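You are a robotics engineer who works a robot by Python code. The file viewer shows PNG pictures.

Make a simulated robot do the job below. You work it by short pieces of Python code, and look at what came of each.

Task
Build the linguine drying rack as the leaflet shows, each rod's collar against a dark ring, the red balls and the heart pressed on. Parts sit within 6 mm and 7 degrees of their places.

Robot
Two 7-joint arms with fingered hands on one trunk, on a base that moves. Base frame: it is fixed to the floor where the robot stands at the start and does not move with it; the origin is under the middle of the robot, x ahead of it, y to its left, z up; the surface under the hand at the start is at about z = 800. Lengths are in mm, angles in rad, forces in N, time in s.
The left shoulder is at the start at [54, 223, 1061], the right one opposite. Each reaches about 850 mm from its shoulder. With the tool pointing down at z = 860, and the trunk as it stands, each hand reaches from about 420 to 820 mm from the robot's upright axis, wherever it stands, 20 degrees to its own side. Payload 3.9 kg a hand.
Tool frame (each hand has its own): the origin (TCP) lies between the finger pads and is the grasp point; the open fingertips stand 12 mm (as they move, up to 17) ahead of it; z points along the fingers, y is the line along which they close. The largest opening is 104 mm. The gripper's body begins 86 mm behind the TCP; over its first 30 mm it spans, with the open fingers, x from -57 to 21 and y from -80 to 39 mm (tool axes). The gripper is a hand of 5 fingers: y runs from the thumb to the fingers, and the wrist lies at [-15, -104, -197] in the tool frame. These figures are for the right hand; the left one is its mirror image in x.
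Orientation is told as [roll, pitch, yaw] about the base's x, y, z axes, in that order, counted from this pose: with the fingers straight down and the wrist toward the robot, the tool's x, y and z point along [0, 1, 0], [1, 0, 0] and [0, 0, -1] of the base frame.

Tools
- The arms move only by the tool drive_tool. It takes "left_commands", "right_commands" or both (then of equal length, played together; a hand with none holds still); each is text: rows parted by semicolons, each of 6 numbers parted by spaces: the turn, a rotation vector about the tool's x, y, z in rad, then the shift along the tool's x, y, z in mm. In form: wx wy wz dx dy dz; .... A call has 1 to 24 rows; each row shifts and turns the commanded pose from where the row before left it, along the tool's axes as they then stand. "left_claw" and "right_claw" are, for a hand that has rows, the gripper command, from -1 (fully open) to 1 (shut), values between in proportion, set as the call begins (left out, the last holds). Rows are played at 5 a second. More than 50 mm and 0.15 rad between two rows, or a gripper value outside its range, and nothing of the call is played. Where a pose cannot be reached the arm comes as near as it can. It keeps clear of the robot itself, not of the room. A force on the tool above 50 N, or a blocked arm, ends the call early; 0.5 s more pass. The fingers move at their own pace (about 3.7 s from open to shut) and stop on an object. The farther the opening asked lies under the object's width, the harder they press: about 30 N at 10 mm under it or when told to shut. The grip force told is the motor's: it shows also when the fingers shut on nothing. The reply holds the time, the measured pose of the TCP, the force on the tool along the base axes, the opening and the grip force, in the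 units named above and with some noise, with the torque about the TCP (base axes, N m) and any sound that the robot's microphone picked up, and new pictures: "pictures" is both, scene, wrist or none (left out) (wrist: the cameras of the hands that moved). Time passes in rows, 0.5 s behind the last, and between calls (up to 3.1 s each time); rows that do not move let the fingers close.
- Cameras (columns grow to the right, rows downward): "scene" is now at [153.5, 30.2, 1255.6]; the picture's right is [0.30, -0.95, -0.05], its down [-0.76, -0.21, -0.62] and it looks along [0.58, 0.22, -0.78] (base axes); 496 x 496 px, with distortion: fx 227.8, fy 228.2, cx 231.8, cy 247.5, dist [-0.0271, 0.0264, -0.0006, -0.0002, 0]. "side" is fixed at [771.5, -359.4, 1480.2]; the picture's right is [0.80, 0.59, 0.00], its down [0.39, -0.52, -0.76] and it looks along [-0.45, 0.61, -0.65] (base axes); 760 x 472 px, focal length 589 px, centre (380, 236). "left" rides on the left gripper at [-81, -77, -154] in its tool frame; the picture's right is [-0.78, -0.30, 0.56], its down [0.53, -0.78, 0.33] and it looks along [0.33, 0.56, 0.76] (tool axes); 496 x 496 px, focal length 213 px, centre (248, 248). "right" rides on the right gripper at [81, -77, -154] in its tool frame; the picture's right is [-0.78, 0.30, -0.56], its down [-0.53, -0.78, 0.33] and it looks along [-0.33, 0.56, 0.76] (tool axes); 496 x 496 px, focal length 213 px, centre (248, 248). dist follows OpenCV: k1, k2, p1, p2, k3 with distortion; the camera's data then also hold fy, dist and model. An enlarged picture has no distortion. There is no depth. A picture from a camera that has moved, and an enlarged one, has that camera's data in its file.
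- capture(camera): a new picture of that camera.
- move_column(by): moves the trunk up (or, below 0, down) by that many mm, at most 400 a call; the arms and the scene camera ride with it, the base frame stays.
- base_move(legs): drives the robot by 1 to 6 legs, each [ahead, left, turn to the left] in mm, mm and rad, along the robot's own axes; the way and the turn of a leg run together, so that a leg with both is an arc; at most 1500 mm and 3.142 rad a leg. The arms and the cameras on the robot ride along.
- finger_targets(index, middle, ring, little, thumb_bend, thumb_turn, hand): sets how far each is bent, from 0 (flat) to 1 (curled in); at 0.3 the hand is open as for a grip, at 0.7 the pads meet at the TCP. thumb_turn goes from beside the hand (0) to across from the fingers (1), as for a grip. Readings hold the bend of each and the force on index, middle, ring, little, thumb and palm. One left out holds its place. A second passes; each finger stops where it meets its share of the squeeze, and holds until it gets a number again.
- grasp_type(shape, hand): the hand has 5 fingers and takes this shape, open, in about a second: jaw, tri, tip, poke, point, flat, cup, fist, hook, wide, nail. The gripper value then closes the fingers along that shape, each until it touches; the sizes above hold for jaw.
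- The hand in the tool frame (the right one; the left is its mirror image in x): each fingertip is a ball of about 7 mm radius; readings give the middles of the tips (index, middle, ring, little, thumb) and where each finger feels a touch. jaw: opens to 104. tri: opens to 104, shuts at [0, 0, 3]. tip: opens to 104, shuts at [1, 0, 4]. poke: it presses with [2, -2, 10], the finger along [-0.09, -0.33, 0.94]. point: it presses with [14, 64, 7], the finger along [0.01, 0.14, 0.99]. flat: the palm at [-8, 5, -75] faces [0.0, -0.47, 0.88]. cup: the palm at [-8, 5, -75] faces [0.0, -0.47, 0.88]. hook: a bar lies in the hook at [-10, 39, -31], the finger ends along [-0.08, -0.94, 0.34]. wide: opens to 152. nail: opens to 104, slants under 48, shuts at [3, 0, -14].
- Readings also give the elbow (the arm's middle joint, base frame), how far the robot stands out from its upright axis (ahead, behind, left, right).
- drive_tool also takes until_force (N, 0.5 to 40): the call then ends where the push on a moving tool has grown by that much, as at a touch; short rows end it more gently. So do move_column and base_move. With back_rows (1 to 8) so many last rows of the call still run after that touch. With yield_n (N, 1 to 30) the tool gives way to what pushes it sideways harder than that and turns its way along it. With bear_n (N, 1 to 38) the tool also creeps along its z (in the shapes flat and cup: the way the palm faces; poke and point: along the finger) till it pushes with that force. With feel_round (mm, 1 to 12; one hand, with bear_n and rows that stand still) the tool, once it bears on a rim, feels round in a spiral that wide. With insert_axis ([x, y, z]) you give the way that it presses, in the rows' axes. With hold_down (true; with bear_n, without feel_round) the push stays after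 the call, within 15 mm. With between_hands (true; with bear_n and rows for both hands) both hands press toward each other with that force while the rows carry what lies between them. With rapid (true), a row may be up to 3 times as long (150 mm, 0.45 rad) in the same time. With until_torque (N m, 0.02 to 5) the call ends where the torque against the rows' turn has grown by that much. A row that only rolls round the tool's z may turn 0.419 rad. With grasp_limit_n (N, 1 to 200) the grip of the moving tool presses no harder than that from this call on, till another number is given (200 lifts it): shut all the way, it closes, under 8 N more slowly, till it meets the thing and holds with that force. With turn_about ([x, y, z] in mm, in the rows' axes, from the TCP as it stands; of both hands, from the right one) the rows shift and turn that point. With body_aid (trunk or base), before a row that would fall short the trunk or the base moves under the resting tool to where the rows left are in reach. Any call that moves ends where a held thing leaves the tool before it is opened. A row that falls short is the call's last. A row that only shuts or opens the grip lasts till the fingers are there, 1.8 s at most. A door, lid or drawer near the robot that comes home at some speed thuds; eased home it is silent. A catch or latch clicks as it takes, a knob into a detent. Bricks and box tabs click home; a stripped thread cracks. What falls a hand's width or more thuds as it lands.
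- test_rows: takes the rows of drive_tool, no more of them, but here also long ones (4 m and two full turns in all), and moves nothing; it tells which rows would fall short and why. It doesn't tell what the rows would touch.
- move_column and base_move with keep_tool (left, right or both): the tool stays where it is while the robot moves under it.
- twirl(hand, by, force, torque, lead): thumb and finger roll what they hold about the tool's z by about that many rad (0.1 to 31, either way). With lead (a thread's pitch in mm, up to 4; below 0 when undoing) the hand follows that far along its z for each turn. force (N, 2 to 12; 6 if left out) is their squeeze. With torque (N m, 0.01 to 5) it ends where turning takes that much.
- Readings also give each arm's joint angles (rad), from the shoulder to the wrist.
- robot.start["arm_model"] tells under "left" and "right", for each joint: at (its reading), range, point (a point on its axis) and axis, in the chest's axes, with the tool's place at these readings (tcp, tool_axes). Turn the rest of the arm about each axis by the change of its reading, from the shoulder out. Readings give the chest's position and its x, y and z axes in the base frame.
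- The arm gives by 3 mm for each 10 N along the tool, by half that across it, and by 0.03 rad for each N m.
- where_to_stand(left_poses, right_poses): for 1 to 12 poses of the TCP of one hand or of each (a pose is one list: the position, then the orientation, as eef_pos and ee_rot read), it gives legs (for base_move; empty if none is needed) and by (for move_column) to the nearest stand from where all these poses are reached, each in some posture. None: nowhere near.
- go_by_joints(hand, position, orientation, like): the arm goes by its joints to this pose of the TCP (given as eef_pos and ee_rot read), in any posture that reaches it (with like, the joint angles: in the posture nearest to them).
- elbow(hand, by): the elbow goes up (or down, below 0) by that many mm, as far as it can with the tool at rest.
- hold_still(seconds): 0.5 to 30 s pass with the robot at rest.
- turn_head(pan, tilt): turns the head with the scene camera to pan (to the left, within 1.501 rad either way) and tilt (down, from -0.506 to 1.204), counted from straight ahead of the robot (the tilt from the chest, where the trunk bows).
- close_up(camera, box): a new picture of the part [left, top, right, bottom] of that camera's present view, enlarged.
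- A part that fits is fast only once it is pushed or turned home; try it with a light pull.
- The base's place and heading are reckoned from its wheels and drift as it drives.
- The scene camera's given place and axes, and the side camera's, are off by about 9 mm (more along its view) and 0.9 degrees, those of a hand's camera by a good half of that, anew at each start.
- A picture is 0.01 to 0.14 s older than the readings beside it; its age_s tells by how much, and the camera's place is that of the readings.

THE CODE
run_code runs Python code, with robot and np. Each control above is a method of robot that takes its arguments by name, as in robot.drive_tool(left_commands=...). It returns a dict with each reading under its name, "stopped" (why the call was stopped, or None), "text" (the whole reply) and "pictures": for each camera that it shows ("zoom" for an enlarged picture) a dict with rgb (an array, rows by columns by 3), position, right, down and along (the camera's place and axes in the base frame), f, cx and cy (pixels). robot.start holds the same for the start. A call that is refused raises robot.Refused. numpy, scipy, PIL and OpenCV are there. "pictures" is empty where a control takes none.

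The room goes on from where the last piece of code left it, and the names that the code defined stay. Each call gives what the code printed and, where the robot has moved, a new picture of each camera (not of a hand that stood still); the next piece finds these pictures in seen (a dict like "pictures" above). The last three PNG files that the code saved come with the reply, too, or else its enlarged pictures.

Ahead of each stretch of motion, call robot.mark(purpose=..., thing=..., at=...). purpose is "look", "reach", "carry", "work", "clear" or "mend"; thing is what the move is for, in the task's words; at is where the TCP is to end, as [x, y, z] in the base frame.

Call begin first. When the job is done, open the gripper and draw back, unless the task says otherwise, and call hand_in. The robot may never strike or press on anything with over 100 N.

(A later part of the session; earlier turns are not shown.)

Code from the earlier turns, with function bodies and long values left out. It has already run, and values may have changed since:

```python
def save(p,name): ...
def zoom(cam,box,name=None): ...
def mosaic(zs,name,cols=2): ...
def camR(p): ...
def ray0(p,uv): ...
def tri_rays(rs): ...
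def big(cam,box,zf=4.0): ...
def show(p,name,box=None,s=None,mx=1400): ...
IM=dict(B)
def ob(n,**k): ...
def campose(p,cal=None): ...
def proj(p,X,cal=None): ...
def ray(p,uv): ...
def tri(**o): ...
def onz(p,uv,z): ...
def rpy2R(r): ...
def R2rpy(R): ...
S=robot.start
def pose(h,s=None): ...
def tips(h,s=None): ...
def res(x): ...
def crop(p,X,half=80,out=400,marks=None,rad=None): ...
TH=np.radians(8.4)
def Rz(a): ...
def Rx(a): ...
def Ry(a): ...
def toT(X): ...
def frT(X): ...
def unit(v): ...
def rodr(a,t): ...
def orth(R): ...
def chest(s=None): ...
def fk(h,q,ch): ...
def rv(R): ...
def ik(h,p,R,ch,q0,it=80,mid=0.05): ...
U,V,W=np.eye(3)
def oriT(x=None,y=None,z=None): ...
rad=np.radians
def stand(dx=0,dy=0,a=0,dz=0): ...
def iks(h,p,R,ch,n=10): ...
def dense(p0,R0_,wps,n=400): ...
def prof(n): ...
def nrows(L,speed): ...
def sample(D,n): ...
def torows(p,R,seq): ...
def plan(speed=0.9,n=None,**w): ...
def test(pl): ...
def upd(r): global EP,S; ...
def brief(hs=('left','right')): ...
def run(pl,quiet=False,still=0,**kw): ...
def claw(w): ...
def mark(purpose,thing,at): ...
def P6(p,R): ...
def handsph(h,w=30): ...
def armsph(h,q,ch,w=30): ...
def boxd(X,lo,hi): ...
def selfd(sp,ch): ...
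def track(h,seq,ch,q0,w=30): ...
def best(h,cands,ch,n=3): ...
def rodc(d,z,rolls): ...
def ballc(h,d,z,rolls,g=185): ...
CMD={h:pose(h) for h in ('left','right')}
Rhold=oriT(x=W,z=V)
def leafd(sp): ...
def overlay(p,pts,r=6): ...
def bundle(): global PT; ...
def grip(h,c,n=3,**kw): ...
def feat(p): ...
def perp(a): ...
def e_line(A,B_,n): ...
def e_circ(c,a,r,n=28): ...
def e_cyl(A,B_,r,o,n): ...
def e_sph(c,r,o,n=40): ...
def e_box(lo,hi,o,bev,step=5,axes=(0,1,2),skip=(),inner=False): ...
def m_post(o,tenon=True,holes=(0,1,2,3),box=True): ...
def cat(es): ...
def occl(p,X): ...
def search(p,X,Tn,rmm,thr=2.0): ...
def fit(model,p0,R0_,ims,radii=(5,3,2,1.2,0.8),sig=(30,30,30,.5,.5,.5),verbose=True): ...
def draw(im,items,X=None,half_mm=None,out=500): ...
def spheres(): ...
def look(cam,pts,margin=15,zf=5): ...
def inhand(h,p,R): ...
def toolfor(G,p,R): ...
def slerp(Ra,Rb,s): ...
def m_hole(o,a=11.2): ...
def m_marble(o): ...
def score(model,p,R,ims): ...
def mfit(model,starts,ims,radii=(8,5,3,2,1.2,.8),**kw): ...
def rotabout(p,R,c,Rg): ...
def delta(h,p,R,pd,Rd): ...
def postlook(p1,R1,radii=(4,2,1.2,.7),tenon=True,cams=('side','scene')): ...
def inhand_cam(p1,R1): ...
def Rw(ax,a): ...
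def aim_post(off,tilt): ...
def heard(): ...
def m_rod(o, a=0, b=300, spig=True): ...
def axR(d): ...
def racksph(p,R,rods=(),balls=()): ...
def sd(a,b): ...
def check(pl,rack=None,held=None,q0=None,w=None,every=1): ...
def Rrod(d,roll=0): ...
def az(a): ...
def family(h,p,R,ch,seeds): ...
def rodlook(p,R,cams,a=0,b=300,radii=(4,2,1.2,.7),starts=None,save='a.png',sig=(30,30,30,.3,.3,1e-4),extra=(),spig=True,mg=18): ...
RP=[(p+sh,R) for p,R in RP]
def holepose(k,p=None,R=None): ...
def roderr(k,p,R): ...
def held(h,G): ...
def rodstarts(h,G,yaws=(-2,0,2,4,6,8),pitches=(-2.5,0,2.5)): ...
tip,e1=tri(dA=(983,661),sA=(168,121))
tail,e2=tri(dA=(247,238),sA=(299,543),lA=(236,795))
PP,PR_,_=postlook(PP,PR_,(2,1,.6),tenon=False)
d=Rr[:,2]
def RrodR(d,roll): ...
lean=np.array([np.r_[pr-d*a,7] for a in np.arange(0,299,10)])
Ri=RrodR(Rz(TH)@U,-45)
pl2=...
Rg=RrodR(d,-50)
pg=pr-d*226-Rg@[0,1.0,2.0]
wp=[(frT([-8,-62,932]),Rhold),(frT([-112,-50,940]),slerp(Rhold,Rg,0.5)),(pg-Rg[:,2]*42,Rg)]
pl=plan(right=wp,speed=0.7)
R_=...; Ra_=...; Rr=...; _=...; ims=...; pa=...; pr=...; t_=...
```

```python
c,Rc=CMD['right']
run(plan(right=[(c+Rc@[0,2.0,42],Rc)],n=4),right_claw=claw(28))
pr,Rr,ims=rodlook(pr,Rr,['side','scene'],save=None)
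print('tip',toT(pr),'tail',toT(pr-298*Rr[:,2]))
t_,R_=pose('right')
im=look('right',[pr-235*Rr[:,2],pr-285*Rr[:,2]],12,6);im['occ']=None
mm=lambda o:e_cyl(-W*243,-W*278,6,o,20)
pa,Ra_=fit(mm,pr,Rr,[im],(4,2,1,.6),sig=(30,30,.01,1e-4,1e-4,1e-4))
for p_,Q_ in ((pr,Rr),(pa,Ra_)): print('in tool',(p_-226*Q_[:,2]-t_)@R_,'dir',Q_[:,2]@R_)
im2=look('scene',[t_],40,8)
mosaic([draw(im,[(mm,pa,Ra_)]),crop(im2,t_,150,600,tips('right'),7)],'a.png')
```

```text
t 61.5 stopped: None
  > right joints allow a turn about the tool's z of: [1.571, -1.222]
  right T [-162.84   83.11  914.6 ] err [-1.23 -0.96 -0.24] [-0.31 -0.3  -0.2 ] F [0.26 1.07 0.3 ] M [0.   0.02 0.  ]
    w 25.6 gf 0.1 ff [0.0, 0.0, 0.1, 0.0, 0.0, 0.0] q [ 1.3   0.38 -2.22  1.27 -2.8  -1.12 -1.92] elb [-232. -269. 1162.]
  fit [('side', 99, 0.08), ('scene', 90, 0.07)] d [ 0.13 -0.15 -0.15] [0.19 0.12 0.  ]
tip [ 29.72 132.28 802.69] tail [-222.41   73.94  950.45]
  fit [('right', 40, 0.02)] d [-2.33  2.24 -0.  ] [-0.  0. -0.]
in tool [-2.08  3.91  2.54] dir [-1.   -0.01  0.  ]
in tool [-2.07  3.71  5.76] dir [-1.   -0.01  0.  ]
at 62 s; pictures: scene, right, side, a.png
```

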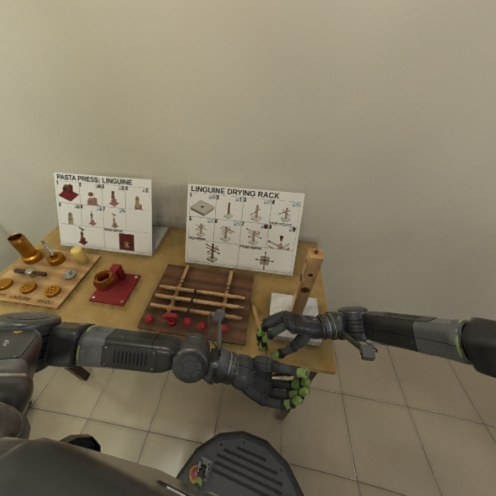

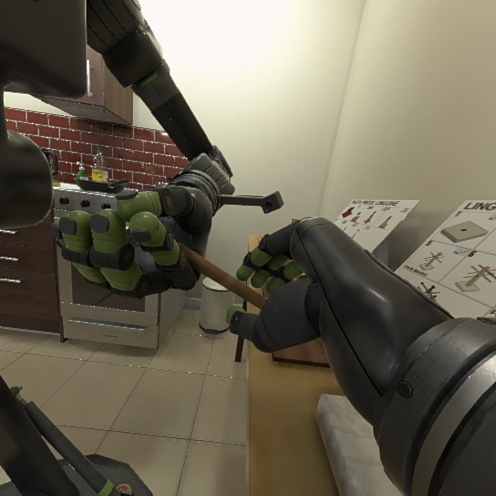

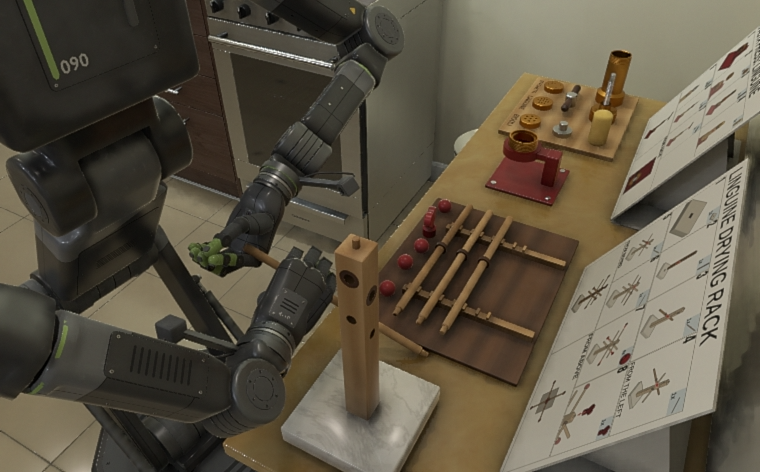

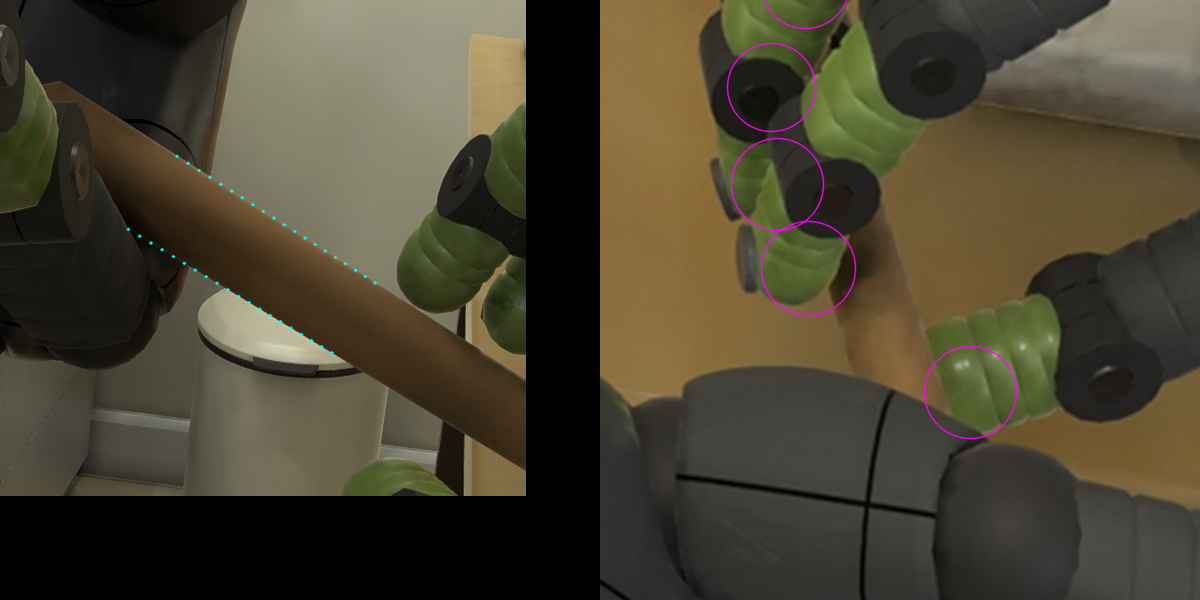

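```python
c,Rc=CMD['right']
run({'right':[(c+Rc@[0,2.0,2.2],Rc)]*5},right_claw=1.0,grasp_limit_n=12)
print(S['right_fingertips'],S.get('right_touch'))
pr,Rr,ims=rodlook(pr,Rr,['side','scene'],radii=(8,5,3,2,1,.7))
print('tip',toT(pr),'tail',toT(pr-298*Rr[:,2]))
t_,R_=pose('right');print('in tool',(pr-226*Rr[:,2]-t_)@R_,'dir',Rr[:,2]@R_)
```

```text
t 63.2 stopped: None
  > right joints allow a turn about the tool's z of: [1.571, -1.222]
  right T [-162.76   87.75  914.9 ] err [-0.49  0.78 -0.04] [-0.28 -0.62 -0.12] F [ 0.3  -0.04  0.2 ] M [0.01 0.01 0.  ]
    w 3.3 gf 12.2 ff [0.0, 0.0, 0.1, 0.0, 0.0, 0.0] q [ 1.3   0.38 -2.21  1.28 -2.8  -1.11 -1.93] elb [-231. -269. 1166.]
[[4.7, 4.5, 2.7], [-11.3, 3.8, 1.9], [-29.1, 7.6, -1.0], [-42.3, 7.3, -12.7], [0.3, -3.5, 1.2]] [[6.1, 20.4, 4.3], [-11.4, 20.1, 4.5], [-27.9, 21.4, 0.7], [-42.8, 20.6, -11.6], [0.3, -11.0, 3.3]]
  fit [('side', 58, 0.31), ('scene', 55, 0.5)] d [-6.56  5.19  2.96] [-2.4  -3.06 -0.  ]
tip [ 28.22 138.62 796.67] tail [-213.68   66.44  955.03]
in tool [-4.72  0.02 -7.28] dir [-1.   -0.01  0.07]
at 63 s; pictures: scene, right, side, a.png
```

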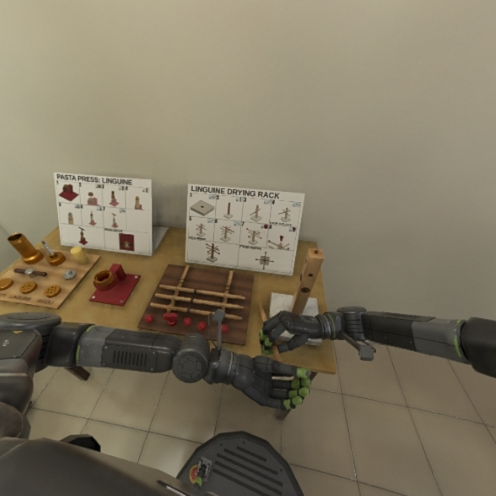

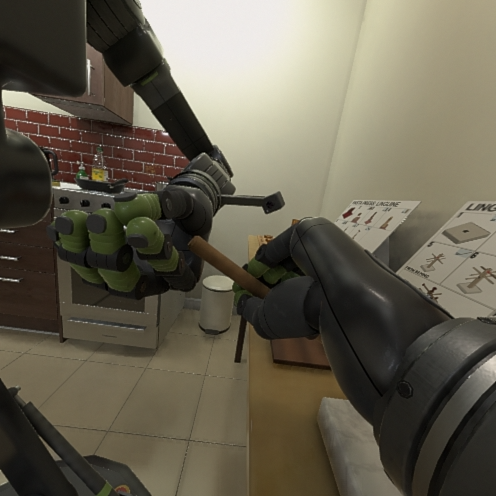

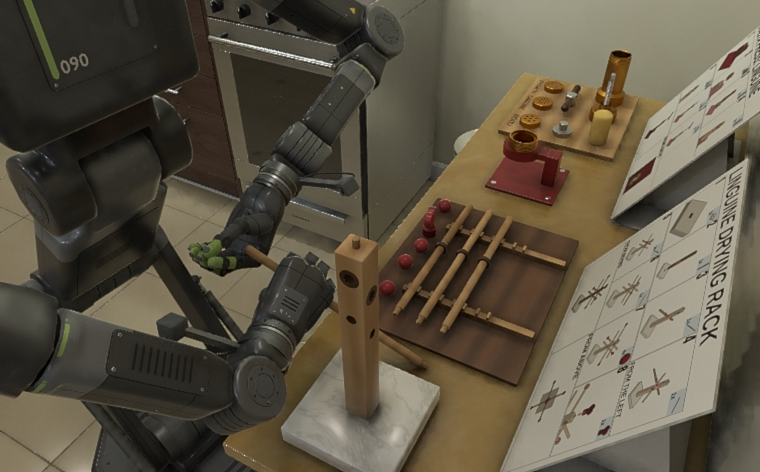

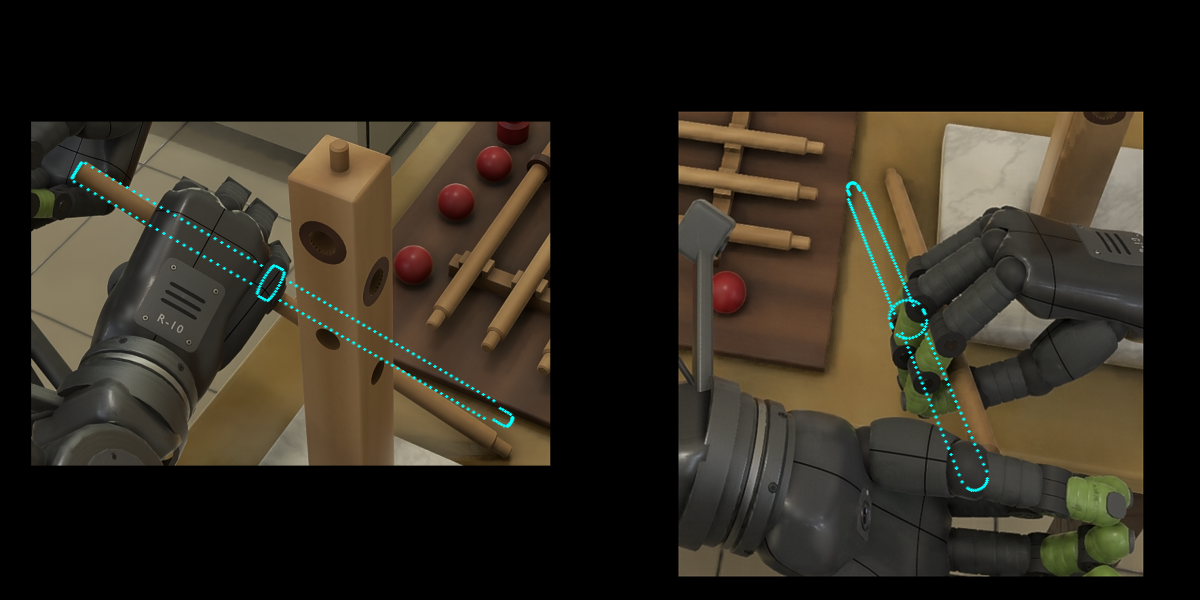

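```python
IM['dB']=big('side',[180,190,460,380],4);IM['sB']=big('scene',[235,290,315,390],8);IM['lB']=big('left',[120,0,400,340],3);IM['rB']=big('right',[170,200,330,360],5)
show(IM['dB'],'a.png');mosaic([IM['sB'],IM['lB']],'b.png');show(IM['rB'],'c.png');print(IM['sB']['rgb'].shape,IM['lB']['rgb'].shape)
```

```text
(799, 640, 3) (1020, 840, 3)
at 63 s; pictures: a.png, b.png, c.png
```

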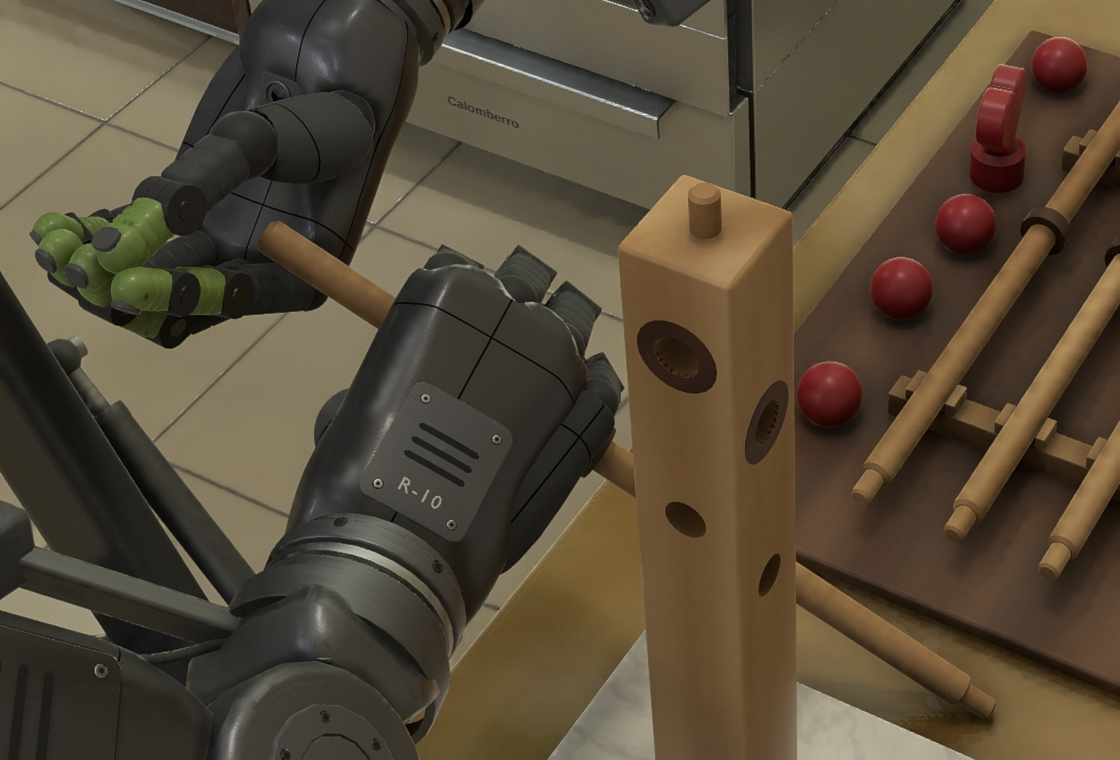

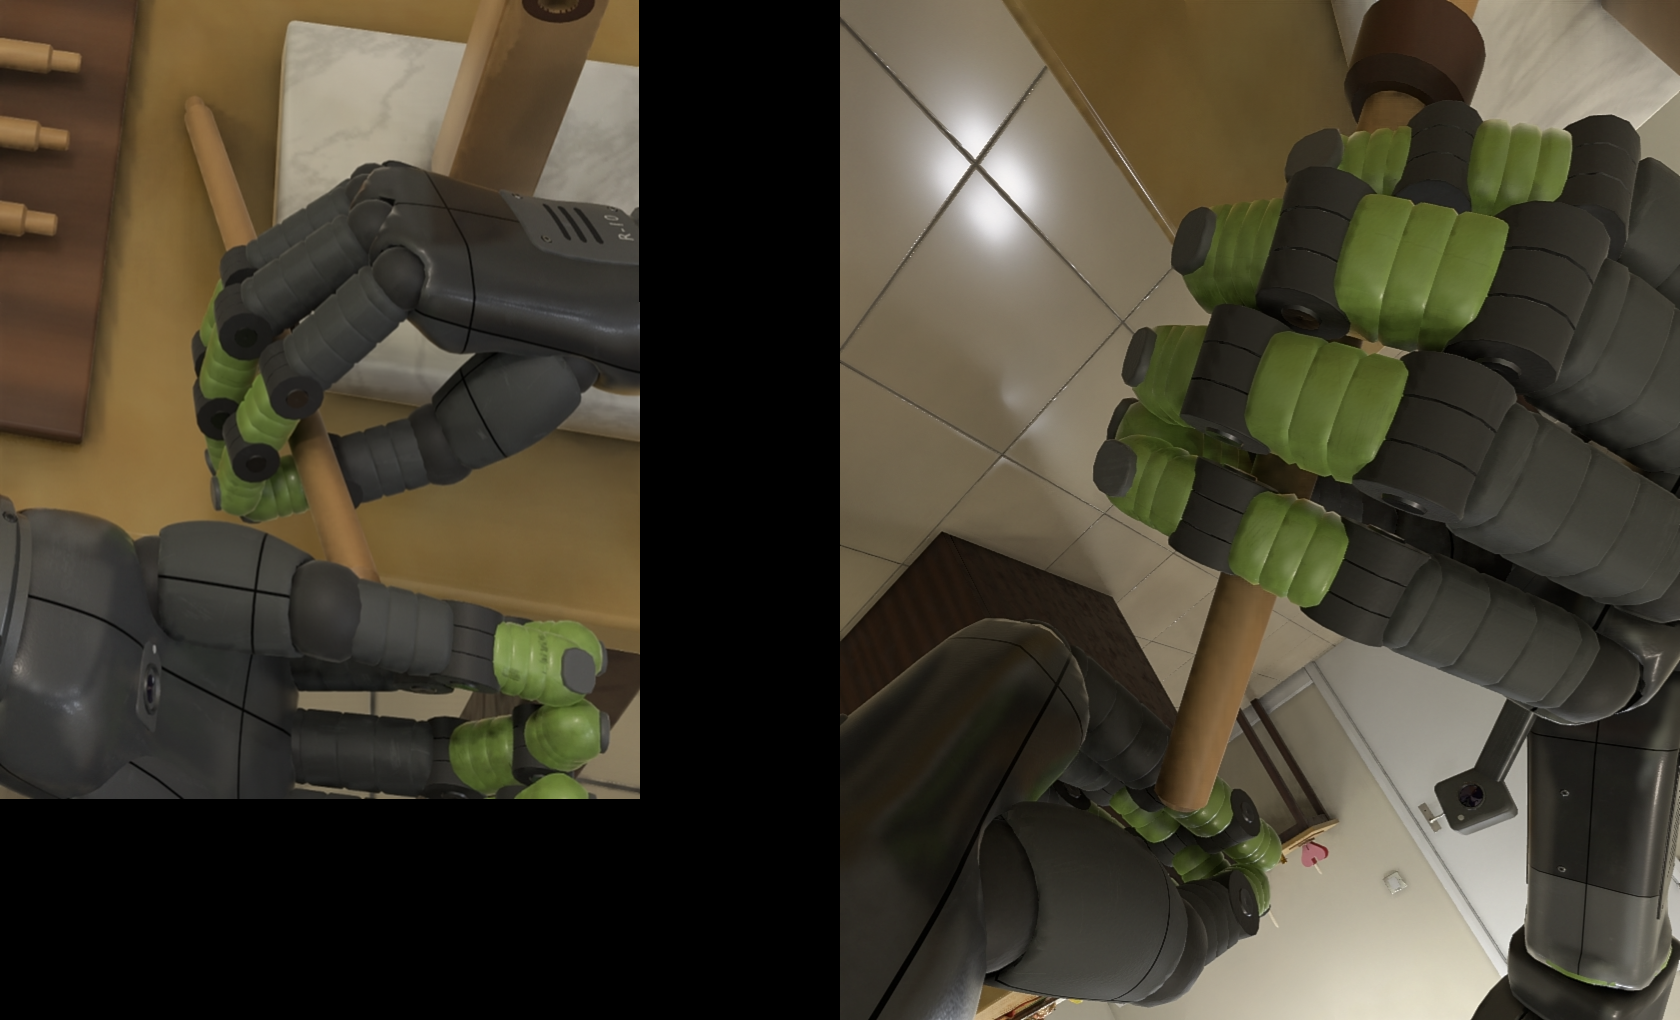

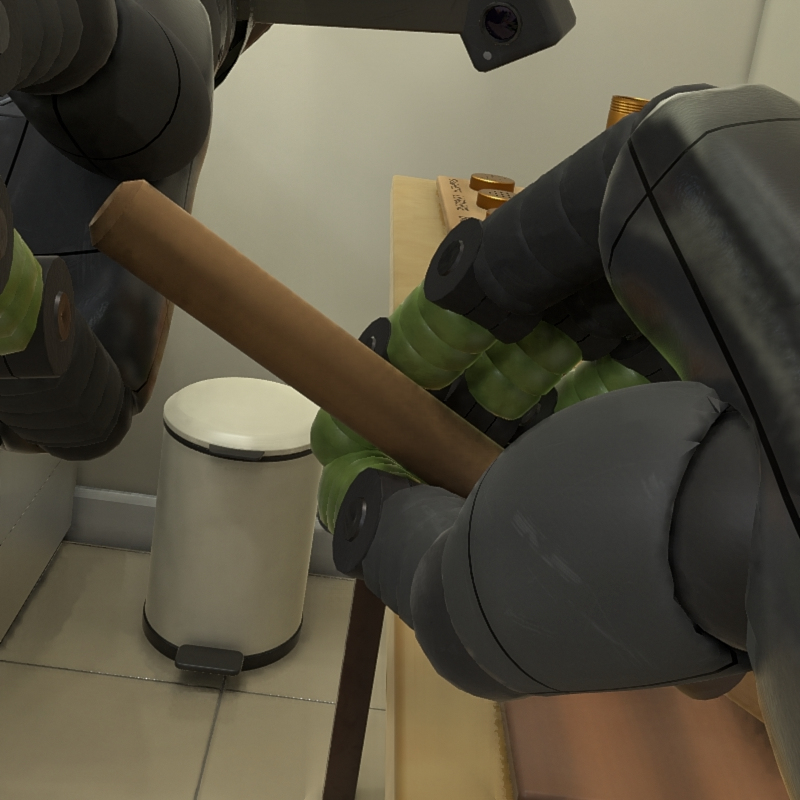

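```python
tip,e1=tri(dB=(990,708),sB=(194,100));tail,e2=tri(dB=(267,235),rB=(112,210),lB=(343,803));print(toT(tip),e1,toT(tail),e2,np.linalg.norm(tip-tail))
for k in ('dB','sB','lB','rB'): IM[k]['occ']=spheres()
pr,Rr=fit(m_rod,tip,axR(tip-tail),[IM[k] for k in ('dB','sB')],(3,2,1,.6),sig=(30,30,30,.3,.3,1e-4))
print('tip',toT(pr),'tail',toT(pr-298*Rr[:,2]),'dir',Rr[:,2]@Rz(TH))
for h in ('right','left'):
    t_,R_=pose(h);print(h,'in tool',(pr-226*Rr[:,2]-t_)@R_,(pr-298*Rr[:,2]-t_)@R_,'dir',Rr[:,2]@R_)
t_,R_=pose('right')
def onx(im,uv,x,t_,R_):
    o,d_=ray(im,uv);o=(o-t_)@R_;d_=d_@R_;return o+d_*(x-o[0])/d_[0]
print('DIP',(tri(sB=(255,463),rB=(372,345))[0]-t_)@R_,'PIP',(tri(sB=(295,397),rB=(452,256))[0]-t_)@R_,'IP',onx(IM['rB'],(353,520),11,t_,R_),'MCP',onx(IM['sB'],(400,280),12,t_,R_))
t0_,R0__=pose('right',robot.start)
print('open: IP',(tri(s0=(1343,608),r0=(891,1415))[0]-t0_)@R0__,'DIP',onx(IM['r0'],(1024,955),14,t0_,R0__),'PIP',onx(IM['r0'],(1073,935),16,t0_,R0__))
print(S['right_bend'],S['left_bend'],S['left_fingertips'])
```

```text
[ 40.06 112.3  806.09] [0.72 0.72] [-206.31   60.45  961.39] [1.31 2.1  1.23] 295.8121961585358
  fit [('side', 111, 0.1), ('scene', 100, 0.06)] d [-0.19  2.12  0.5 ] [-0.5   0.25 -0.  ]
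tip [ 39.35 112.34 804.03] tail [-207.76   61.66  962.68] dir [ 0.83  0.17 -0.53]
right in tool [ -5.12  -0.62 -21.69] [ 66.73   3.9  -22.81] dir [-1.   -0.06  0.02]
left in tool [-75.07  29.46 -74.01] [-15.93  -2.26 -47.94] dir [-0.82  0.44 -0.36]
DIP [12.24 13.74 -9.19] PIP [ 14.28  23.15 -31.79] IP [ 11.   -20.55 -20.6 ] MCP [ 12.    30.27 -78.05]
open: IP [ 10.02 -53.89 -17.66] DIP [ 14.    47.34 -12.  ] PIP [ 16.    40.02 -35.41]
[0.71, 0.71, 0.7, 0.71, 0.68, 1.0] [0.7, 0.71, 0.71, 0.71, 0.69, 1.0] [[-7.3, 4.6, 4.2], [11.2, 1.7, 4.0], [28.2, 3.9, -0.1], [42.6, 5.5, -12.0], [1.1, -6.0, 2.0]]
at 63 s; pictures: none, as the robot has not moved
```

```python
def fingers(h,**k):
    upd(robot.finger_targets(hand=h,**k));brief([h]);print(S[h+'_fingertips'],S[h+'_bend']);print([l for l in S['text'].split('\n') if l.startswith(h+'_touch')])
fingers('right',ring=0.86,little=0.86)
mosaic([zoom('scene',[240,295,315,370]),zoom('left',[120,0,400,280]),zoom('right',[170,200,330,360]),zoom('side',[220,210,460,380])],'a.png')
```

```text
t 64.6 stopped: None
  right T [-162.78   87.65  914.6 ] err [-0.51  0.69 -0.34] [-0.3  -0.26 -0.16] F [ 0.26  0.37 -0.9 ] M [ 0.01 -0.02 -0.01]
    w 0.0 gf 0.3 ff [0.0, 0.0, 0.0, 0.0, 0.2, 0.0] q [ 1.3   0.38 -2.21  1.28 -2.8  -1.11 -1.92] elb [-231. -269. 1166.]
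[[6.0, 6.1, 3.1], [-11.3, 3.8, 1.9], [-25.1, -12.4, -13.3], [-35.5, -6.2, -19.7], [0.2, -3.3, 0.6]] [0.71, 0.71, 0.78, 0.77, 0.72, 1.0]
[]
at 65 s; pictures: scene, side, a.png
```

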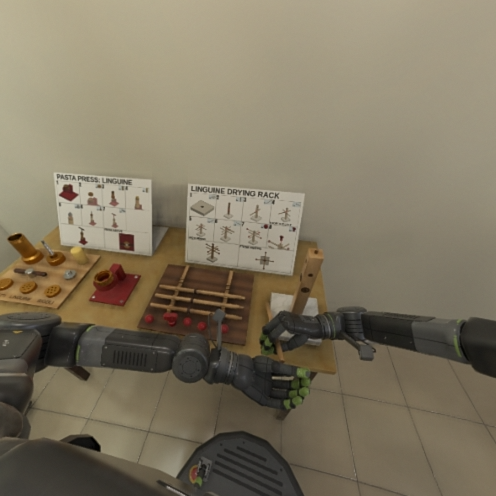

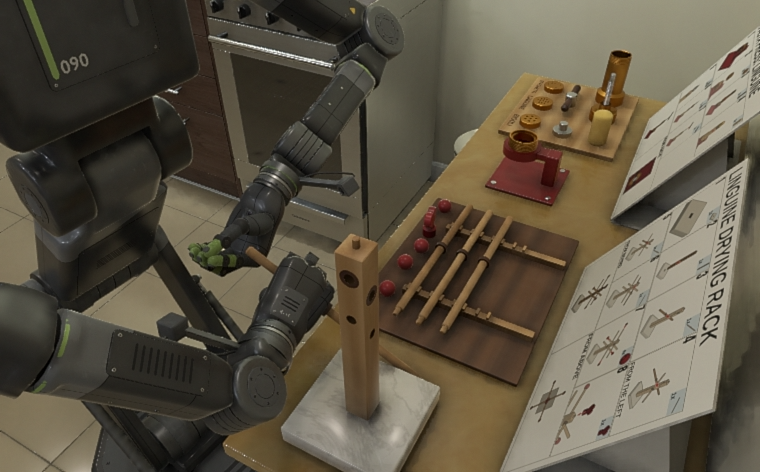

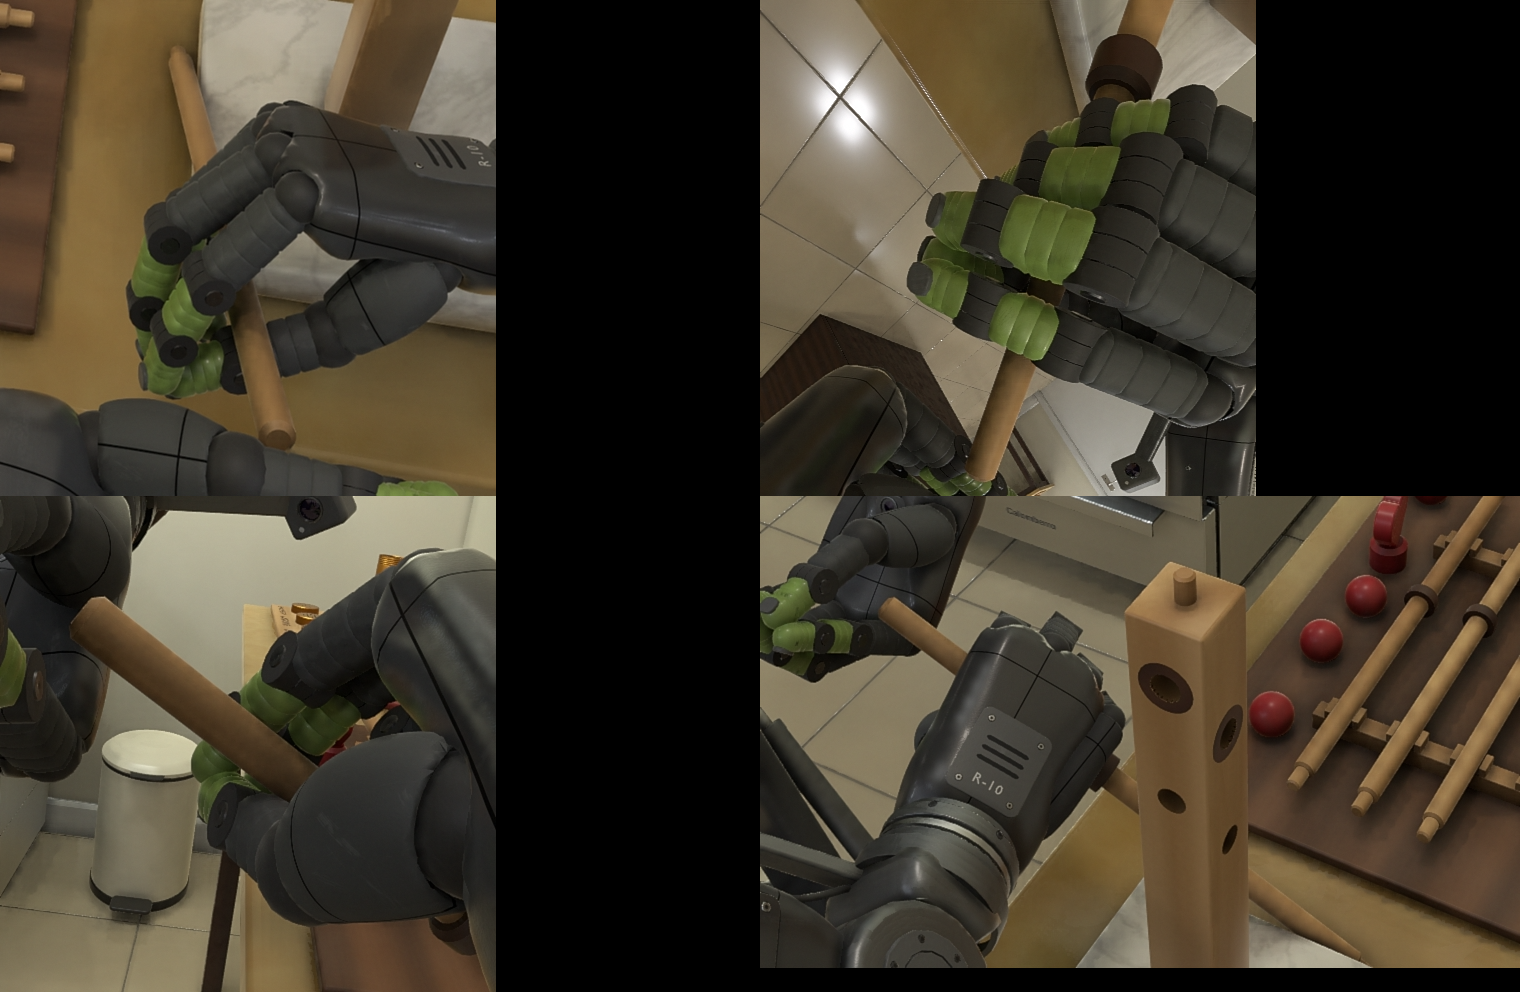

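```python
upd(robot.hold_still(seconds=0.5));brief(['right']);print(S['right_fingertips'],S['right_bend']);print([l for l in S['text'].split('\n') if l.startswith('right_touch')])
IM['dC']=big('side',[180,190,460,400],4);IM['sC']=big('scene',[235,290,315,390],8);IM['lC']=big('left',[120,0,400,340],3);IM['rC']=big('right',[170,200,330,360],5)
show(IM['dC'],'a.png');mosaic([IM['sC'],IM['lC']],'b.png');show(IM['rC'],'c.png')
```

```text
t 65.1 stopped: None
  right T [-162.78   87.65  914.6 ] err [-0.51  0.69 -0.34] [-0.3  -0.26 -0.16] F [-0.45  0.37 -0.3 ] M [ 0.02 -0.01 -0.02]
    w 0.0 gf 0.4 ff [0.0, 0.1, 0.1, 0.0, 0.0, 0.0] q [ 1.3   0.38 -2.21  1.28 -2.8  -1.11 -1.92] elb [-231. -269. 1166.]
[[6.0, 6.1, 3.1], [-11.3, 3.8, 1.9], [-24.8, -14.1, -16.9], [-36.0, -6.8, -20.6], [0.2, -3.3, 0.6]] [0.71, 0.71, 0.8, 0.78, 0.72, 1.0]
[]
at 65 s; pictures: scene, side, a.png, b.png, c.png
```

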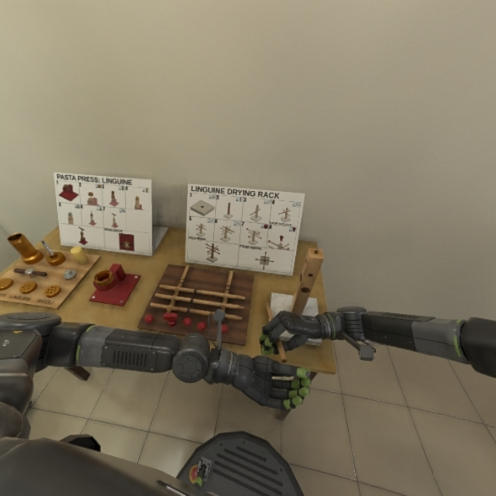

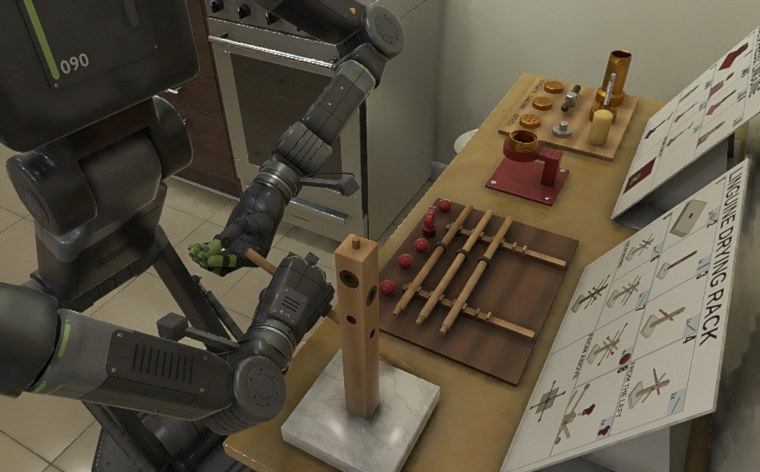

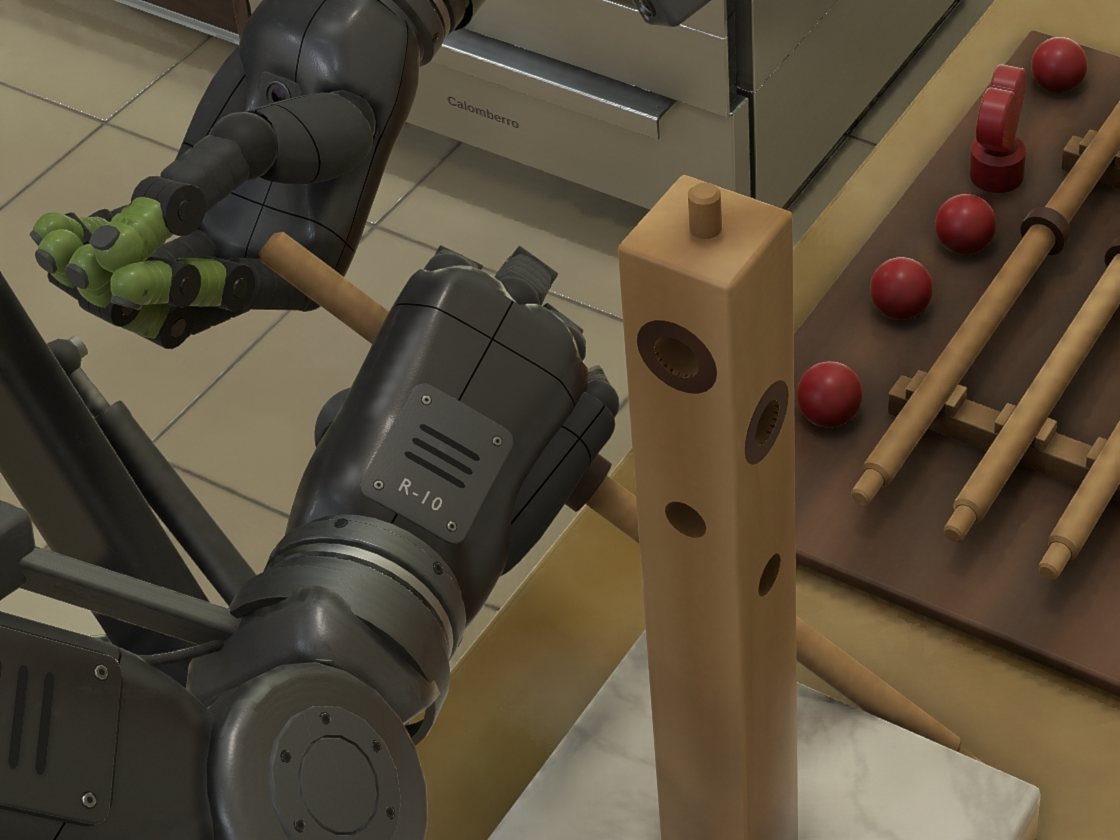

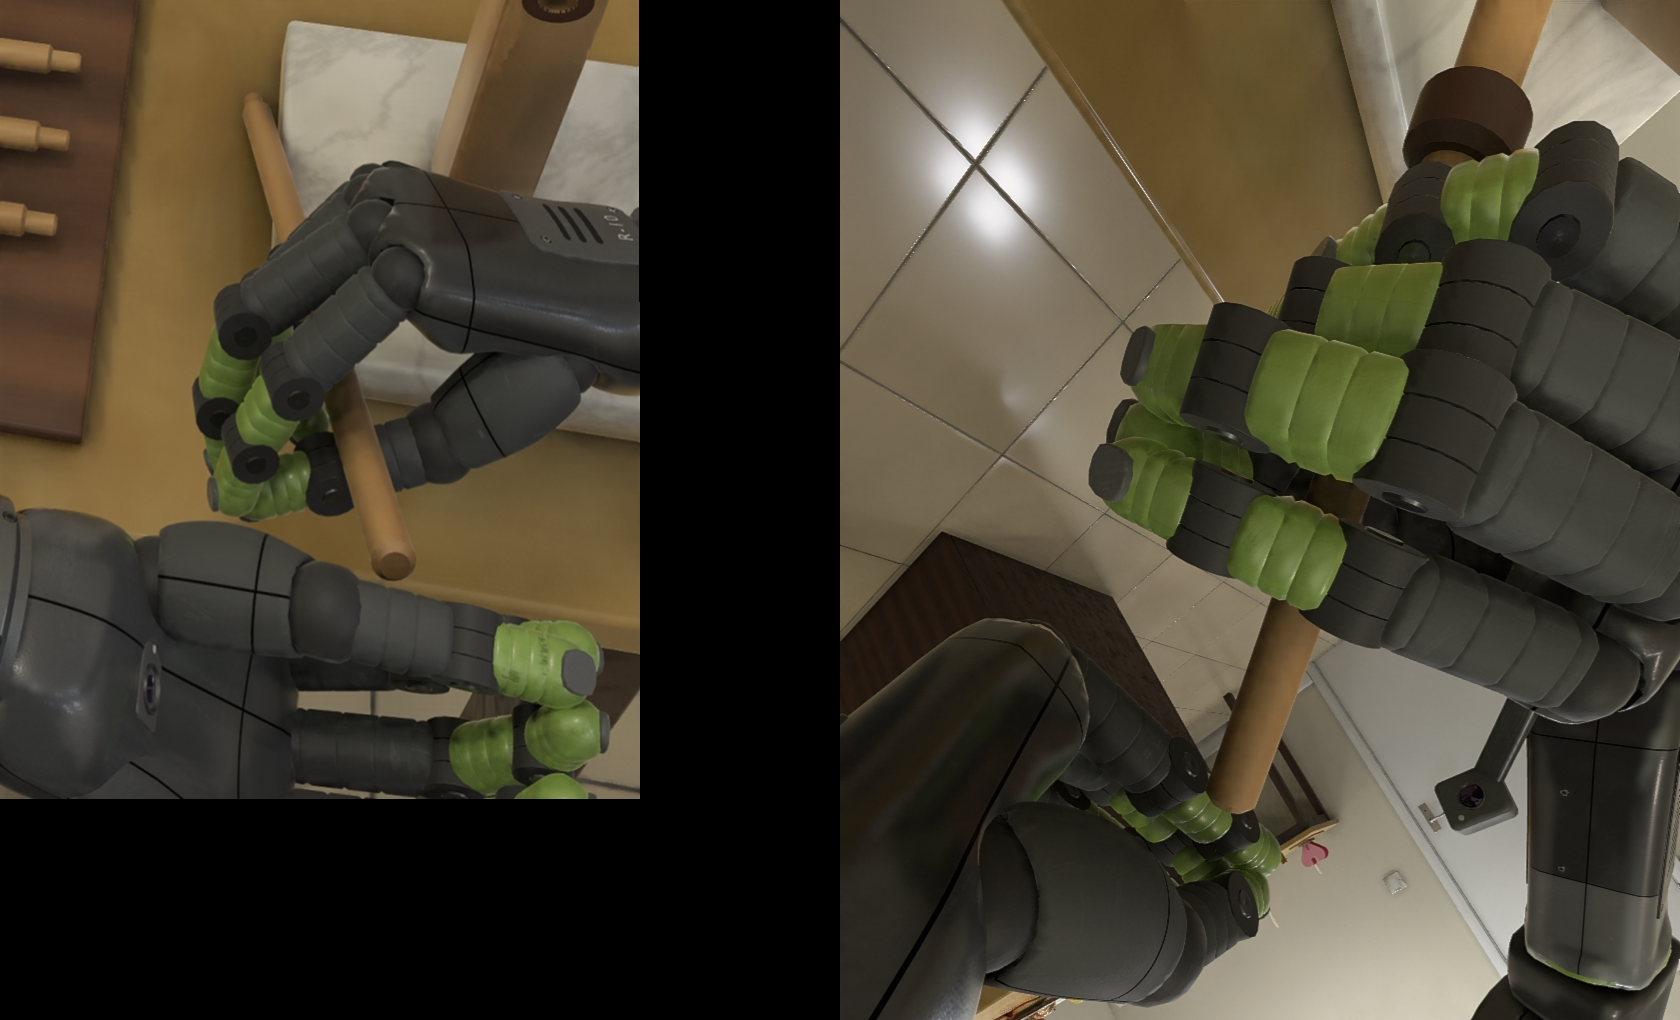

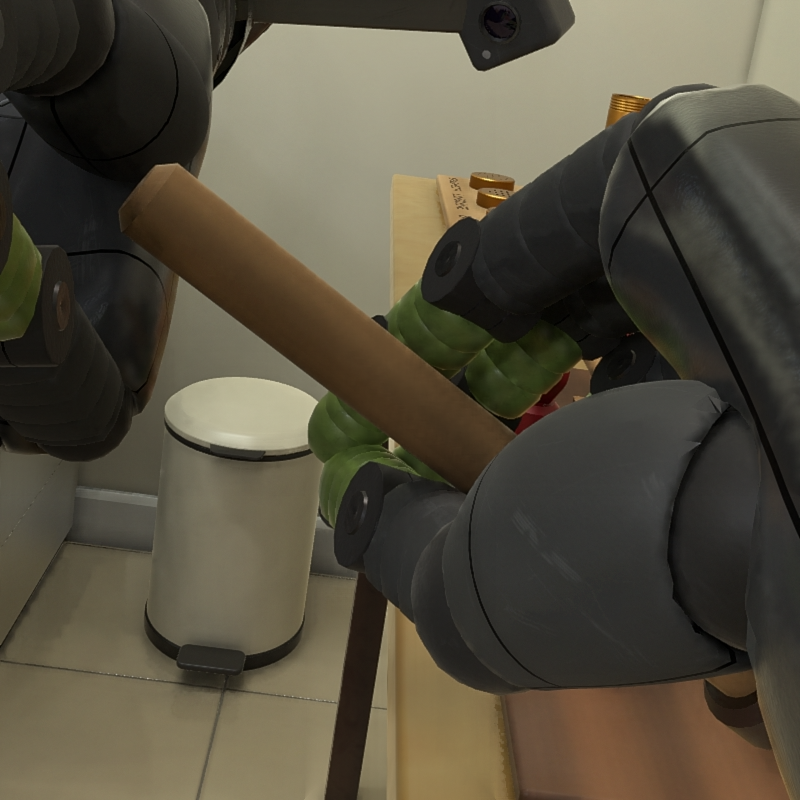

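```python
def rodtrack(p,R,cams=('side','scene'),h='right',spread=8):
    b1,b2=R[:,0],R[:,1];st=[(p,R)]
    for e in (b1,-b1,b2,-b2):
        st.append((p+spread*e,R));st.append((p+2*spread*e,axR(R[:,2]*250+2*spread*e)))
    p,R,ims=rodlook(p,R,list(cams),starts=st,mg=35)
    print('tip',toT(p),'tail',toT(p-298*R[:,2]))
    t_,R_=pose(h);a=(p-t_)@R_;d_=R[:,2]@R_;print('in tool at x=0',a-d_*a[0]/d_[0],'from tip',a[0]/d_[0],'dir',d_)
    return p,R,ims
tail,e2=tri(dC=(270,243),sC=(395,566));tip=onz(IM['sC'],(254,97),804)
pr,Rr=fit(m_rod,tip,axR(tip-tail),[dict(IM[k],occ=spheres()) for k in ('dC','sC')],(3,2,1,.6),sig=(30,30,30,.3,.3,1e-4))
t_,R_=pose('right');print(toT(pr),(pr-231*Rr[:,2]-t_)@R_,Rr[:,2]@R_)
c,Rc=CMD['right']
run(plan(right=[(c+Rz(TH)@[4,22,-3],Rc)],n=5),quiet=True)
fingers('right',ring=1.0,little=1.0)
pr,Rr,ims=rodtrack(pr+Rz(TH)@[4,8,0],Rr)
```

```text
fit [('side', 90, 0.09), ('scene', 112, 0.07)] d [-0.2   2.32  1.97] [-0.51 -0.1   0.  ]
[ 47.94  87.98 800.98] [ -4.85  -4.81 -35.  ] [-0.99 -0.11 -0.01]
t 68.4 stopped: None
  right T [-159.46  110.81  912.3 ] err [-1.19  1.85  0.36] [-0.41 -0.23 -0.1 ] F [-1.07  0.26 -0.5 ] M [-0.01  0.    0.01]
    w 0.0 gf 0.1 ff [0.0, 0.0, 0.0, 0.1, 0.0, 0.1] q [ 1.28  0.33 -2.2   1.25 -2.79 -1.09 -1.91] elb [-225. -253. 1158.]
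[[6.0, 6.1, 3.1], [-11.3, 3.8, 1.9], [-23.3, -22.5, -47.8], [-33.0, -19.5, -45.1], [0.2, -3.3, 0.6]] [0.71, 0.71, 0.92, 0.89, 0.72, 1.0]
[]
  scores [np.float64(0.33), np.float64(0.21), np.float64(0.2), np.float64(0.17), np.float64(0.14), np.float64(0.12), np.float64(0.12), np.float64(0.08), np.float64(0.07)]
  fit [('side', 86, 0.15), ('scene', 92, 0.08)] d [0.   0.03 0.14] [ 0. -0.  0.]
tip [ 62.94  86.32 801.88] tail [-180.1    61.99  972.6 ]
in tool at x=0 [  0.    -8.1  -57.62] from tip 240.37053653390208 dir [-0.99 -0.15 -0.02]
at 69 s; pictures: scene, right, side, a.png
```

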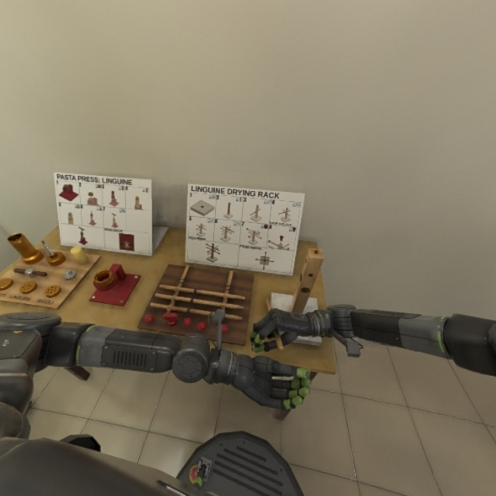

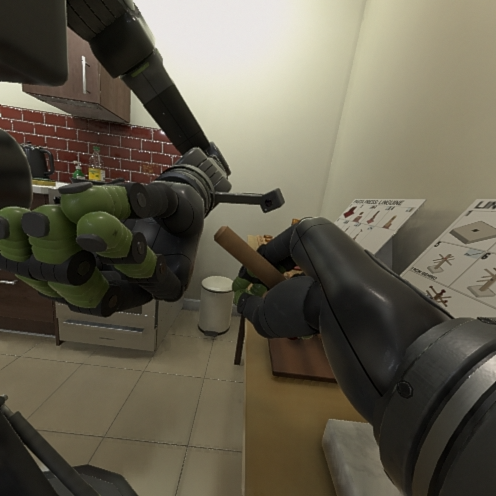

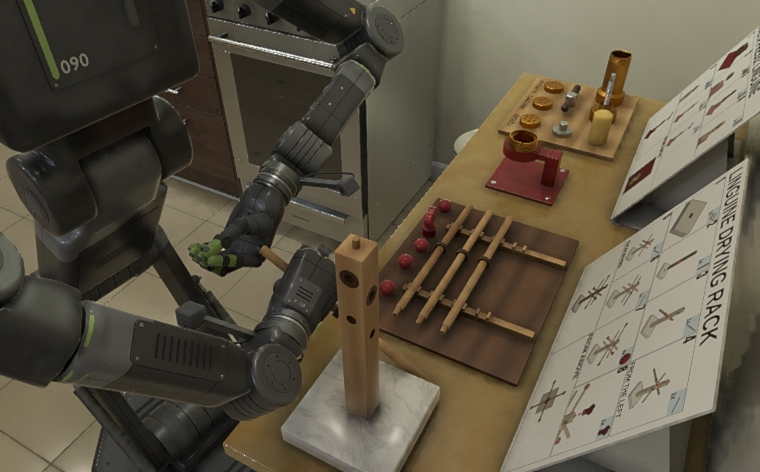

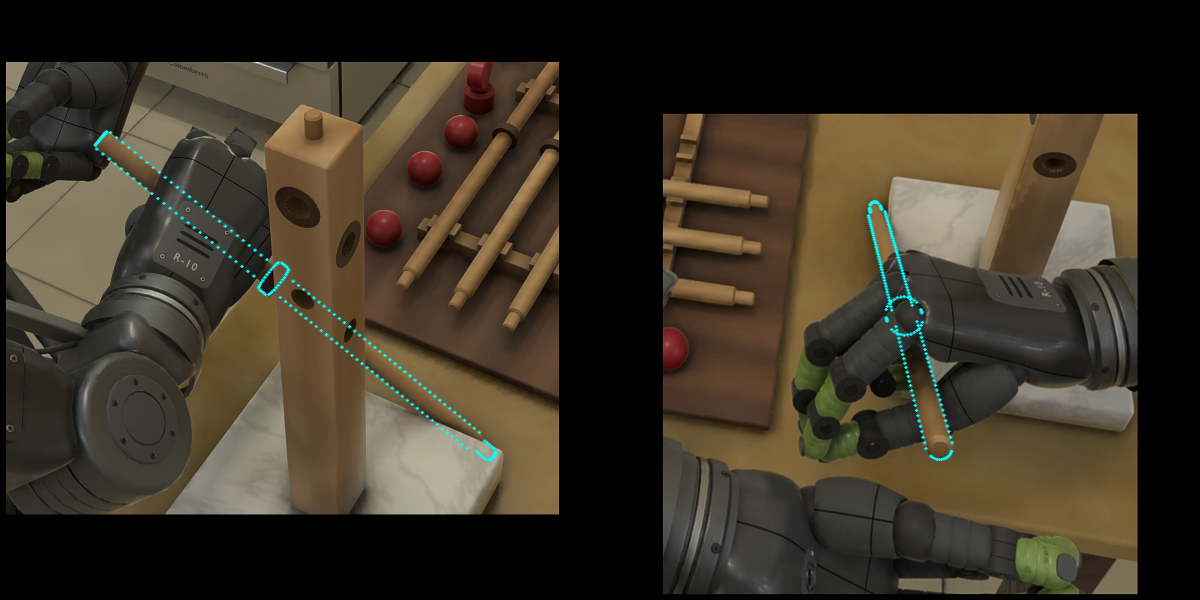

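```python
upd(robot.hold_still(seconds=1.0));brief(['right']);print(S['right_fingertips'],S['right_bend']);print([l for l in S['text'].split('\n') if l.startswith('right_touch')])
pr,Rr,ims=rodtrack(pr,Rr,('side','scene','right'))
mosaic([zoom('scene',[240,295,315,370]),zoom('left',[140,0,420,280]),zoom('right',[190,200,350,360]),zoom('side',[220,210,460,380])],'b.png')
```

```text
t 69.7 stopped: None
  right T [-159.44  110.91  912.3 ] err [-1.17  1.95  0.36] [-0.41 -0.23 -0.1 ] F [ 0.34  0.96 -0.4 ] M [ 0.01 -0.01  0.03]
    w 0.0 gf 0.1 ff [0.0, 0.0, 0.1, 0.1, 0.0, 0.0] q [ 1.28  0.33 -2.2   1.25 -2.79 -1.09 -1.91] elb [-225. -253. 1158.]
[[6.0, 6.1, 3.1], [-11.3, 3.8, 1.9], [-22.6, -17.9, -55.0], [-33.1, -19.0, -51.9], [0.2, -3.3, 0.6]] [0.71, 0.71, 0.95, 0.92, 0.72, 1.0]
[]
  scores [np.float64(0.1), np.float64(0.08), np.float64(0.07), np.float64(0.07), np.float64(0.07), np.float64(0.06), np.float64(0.06), np.float64(0.06), np.float64(0.04)]
  fit [('side', 65, 0.14), ('scene', 58, 0.66), ('right', 5, 0.2)] d [-0.04  0.18 -0.  ] [-0.08  0.01  0.  ]
tip [ 66.16  85.92 812.83] tail [-186.16   57.57  968.82]
in tool at x=0 [  0.   -12.7  -57.71] from tip 236.4020461984688 dir [-0.99 -0.1  -0.05]
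at 70 s; pictures: scene, side, a.png, b.png
```

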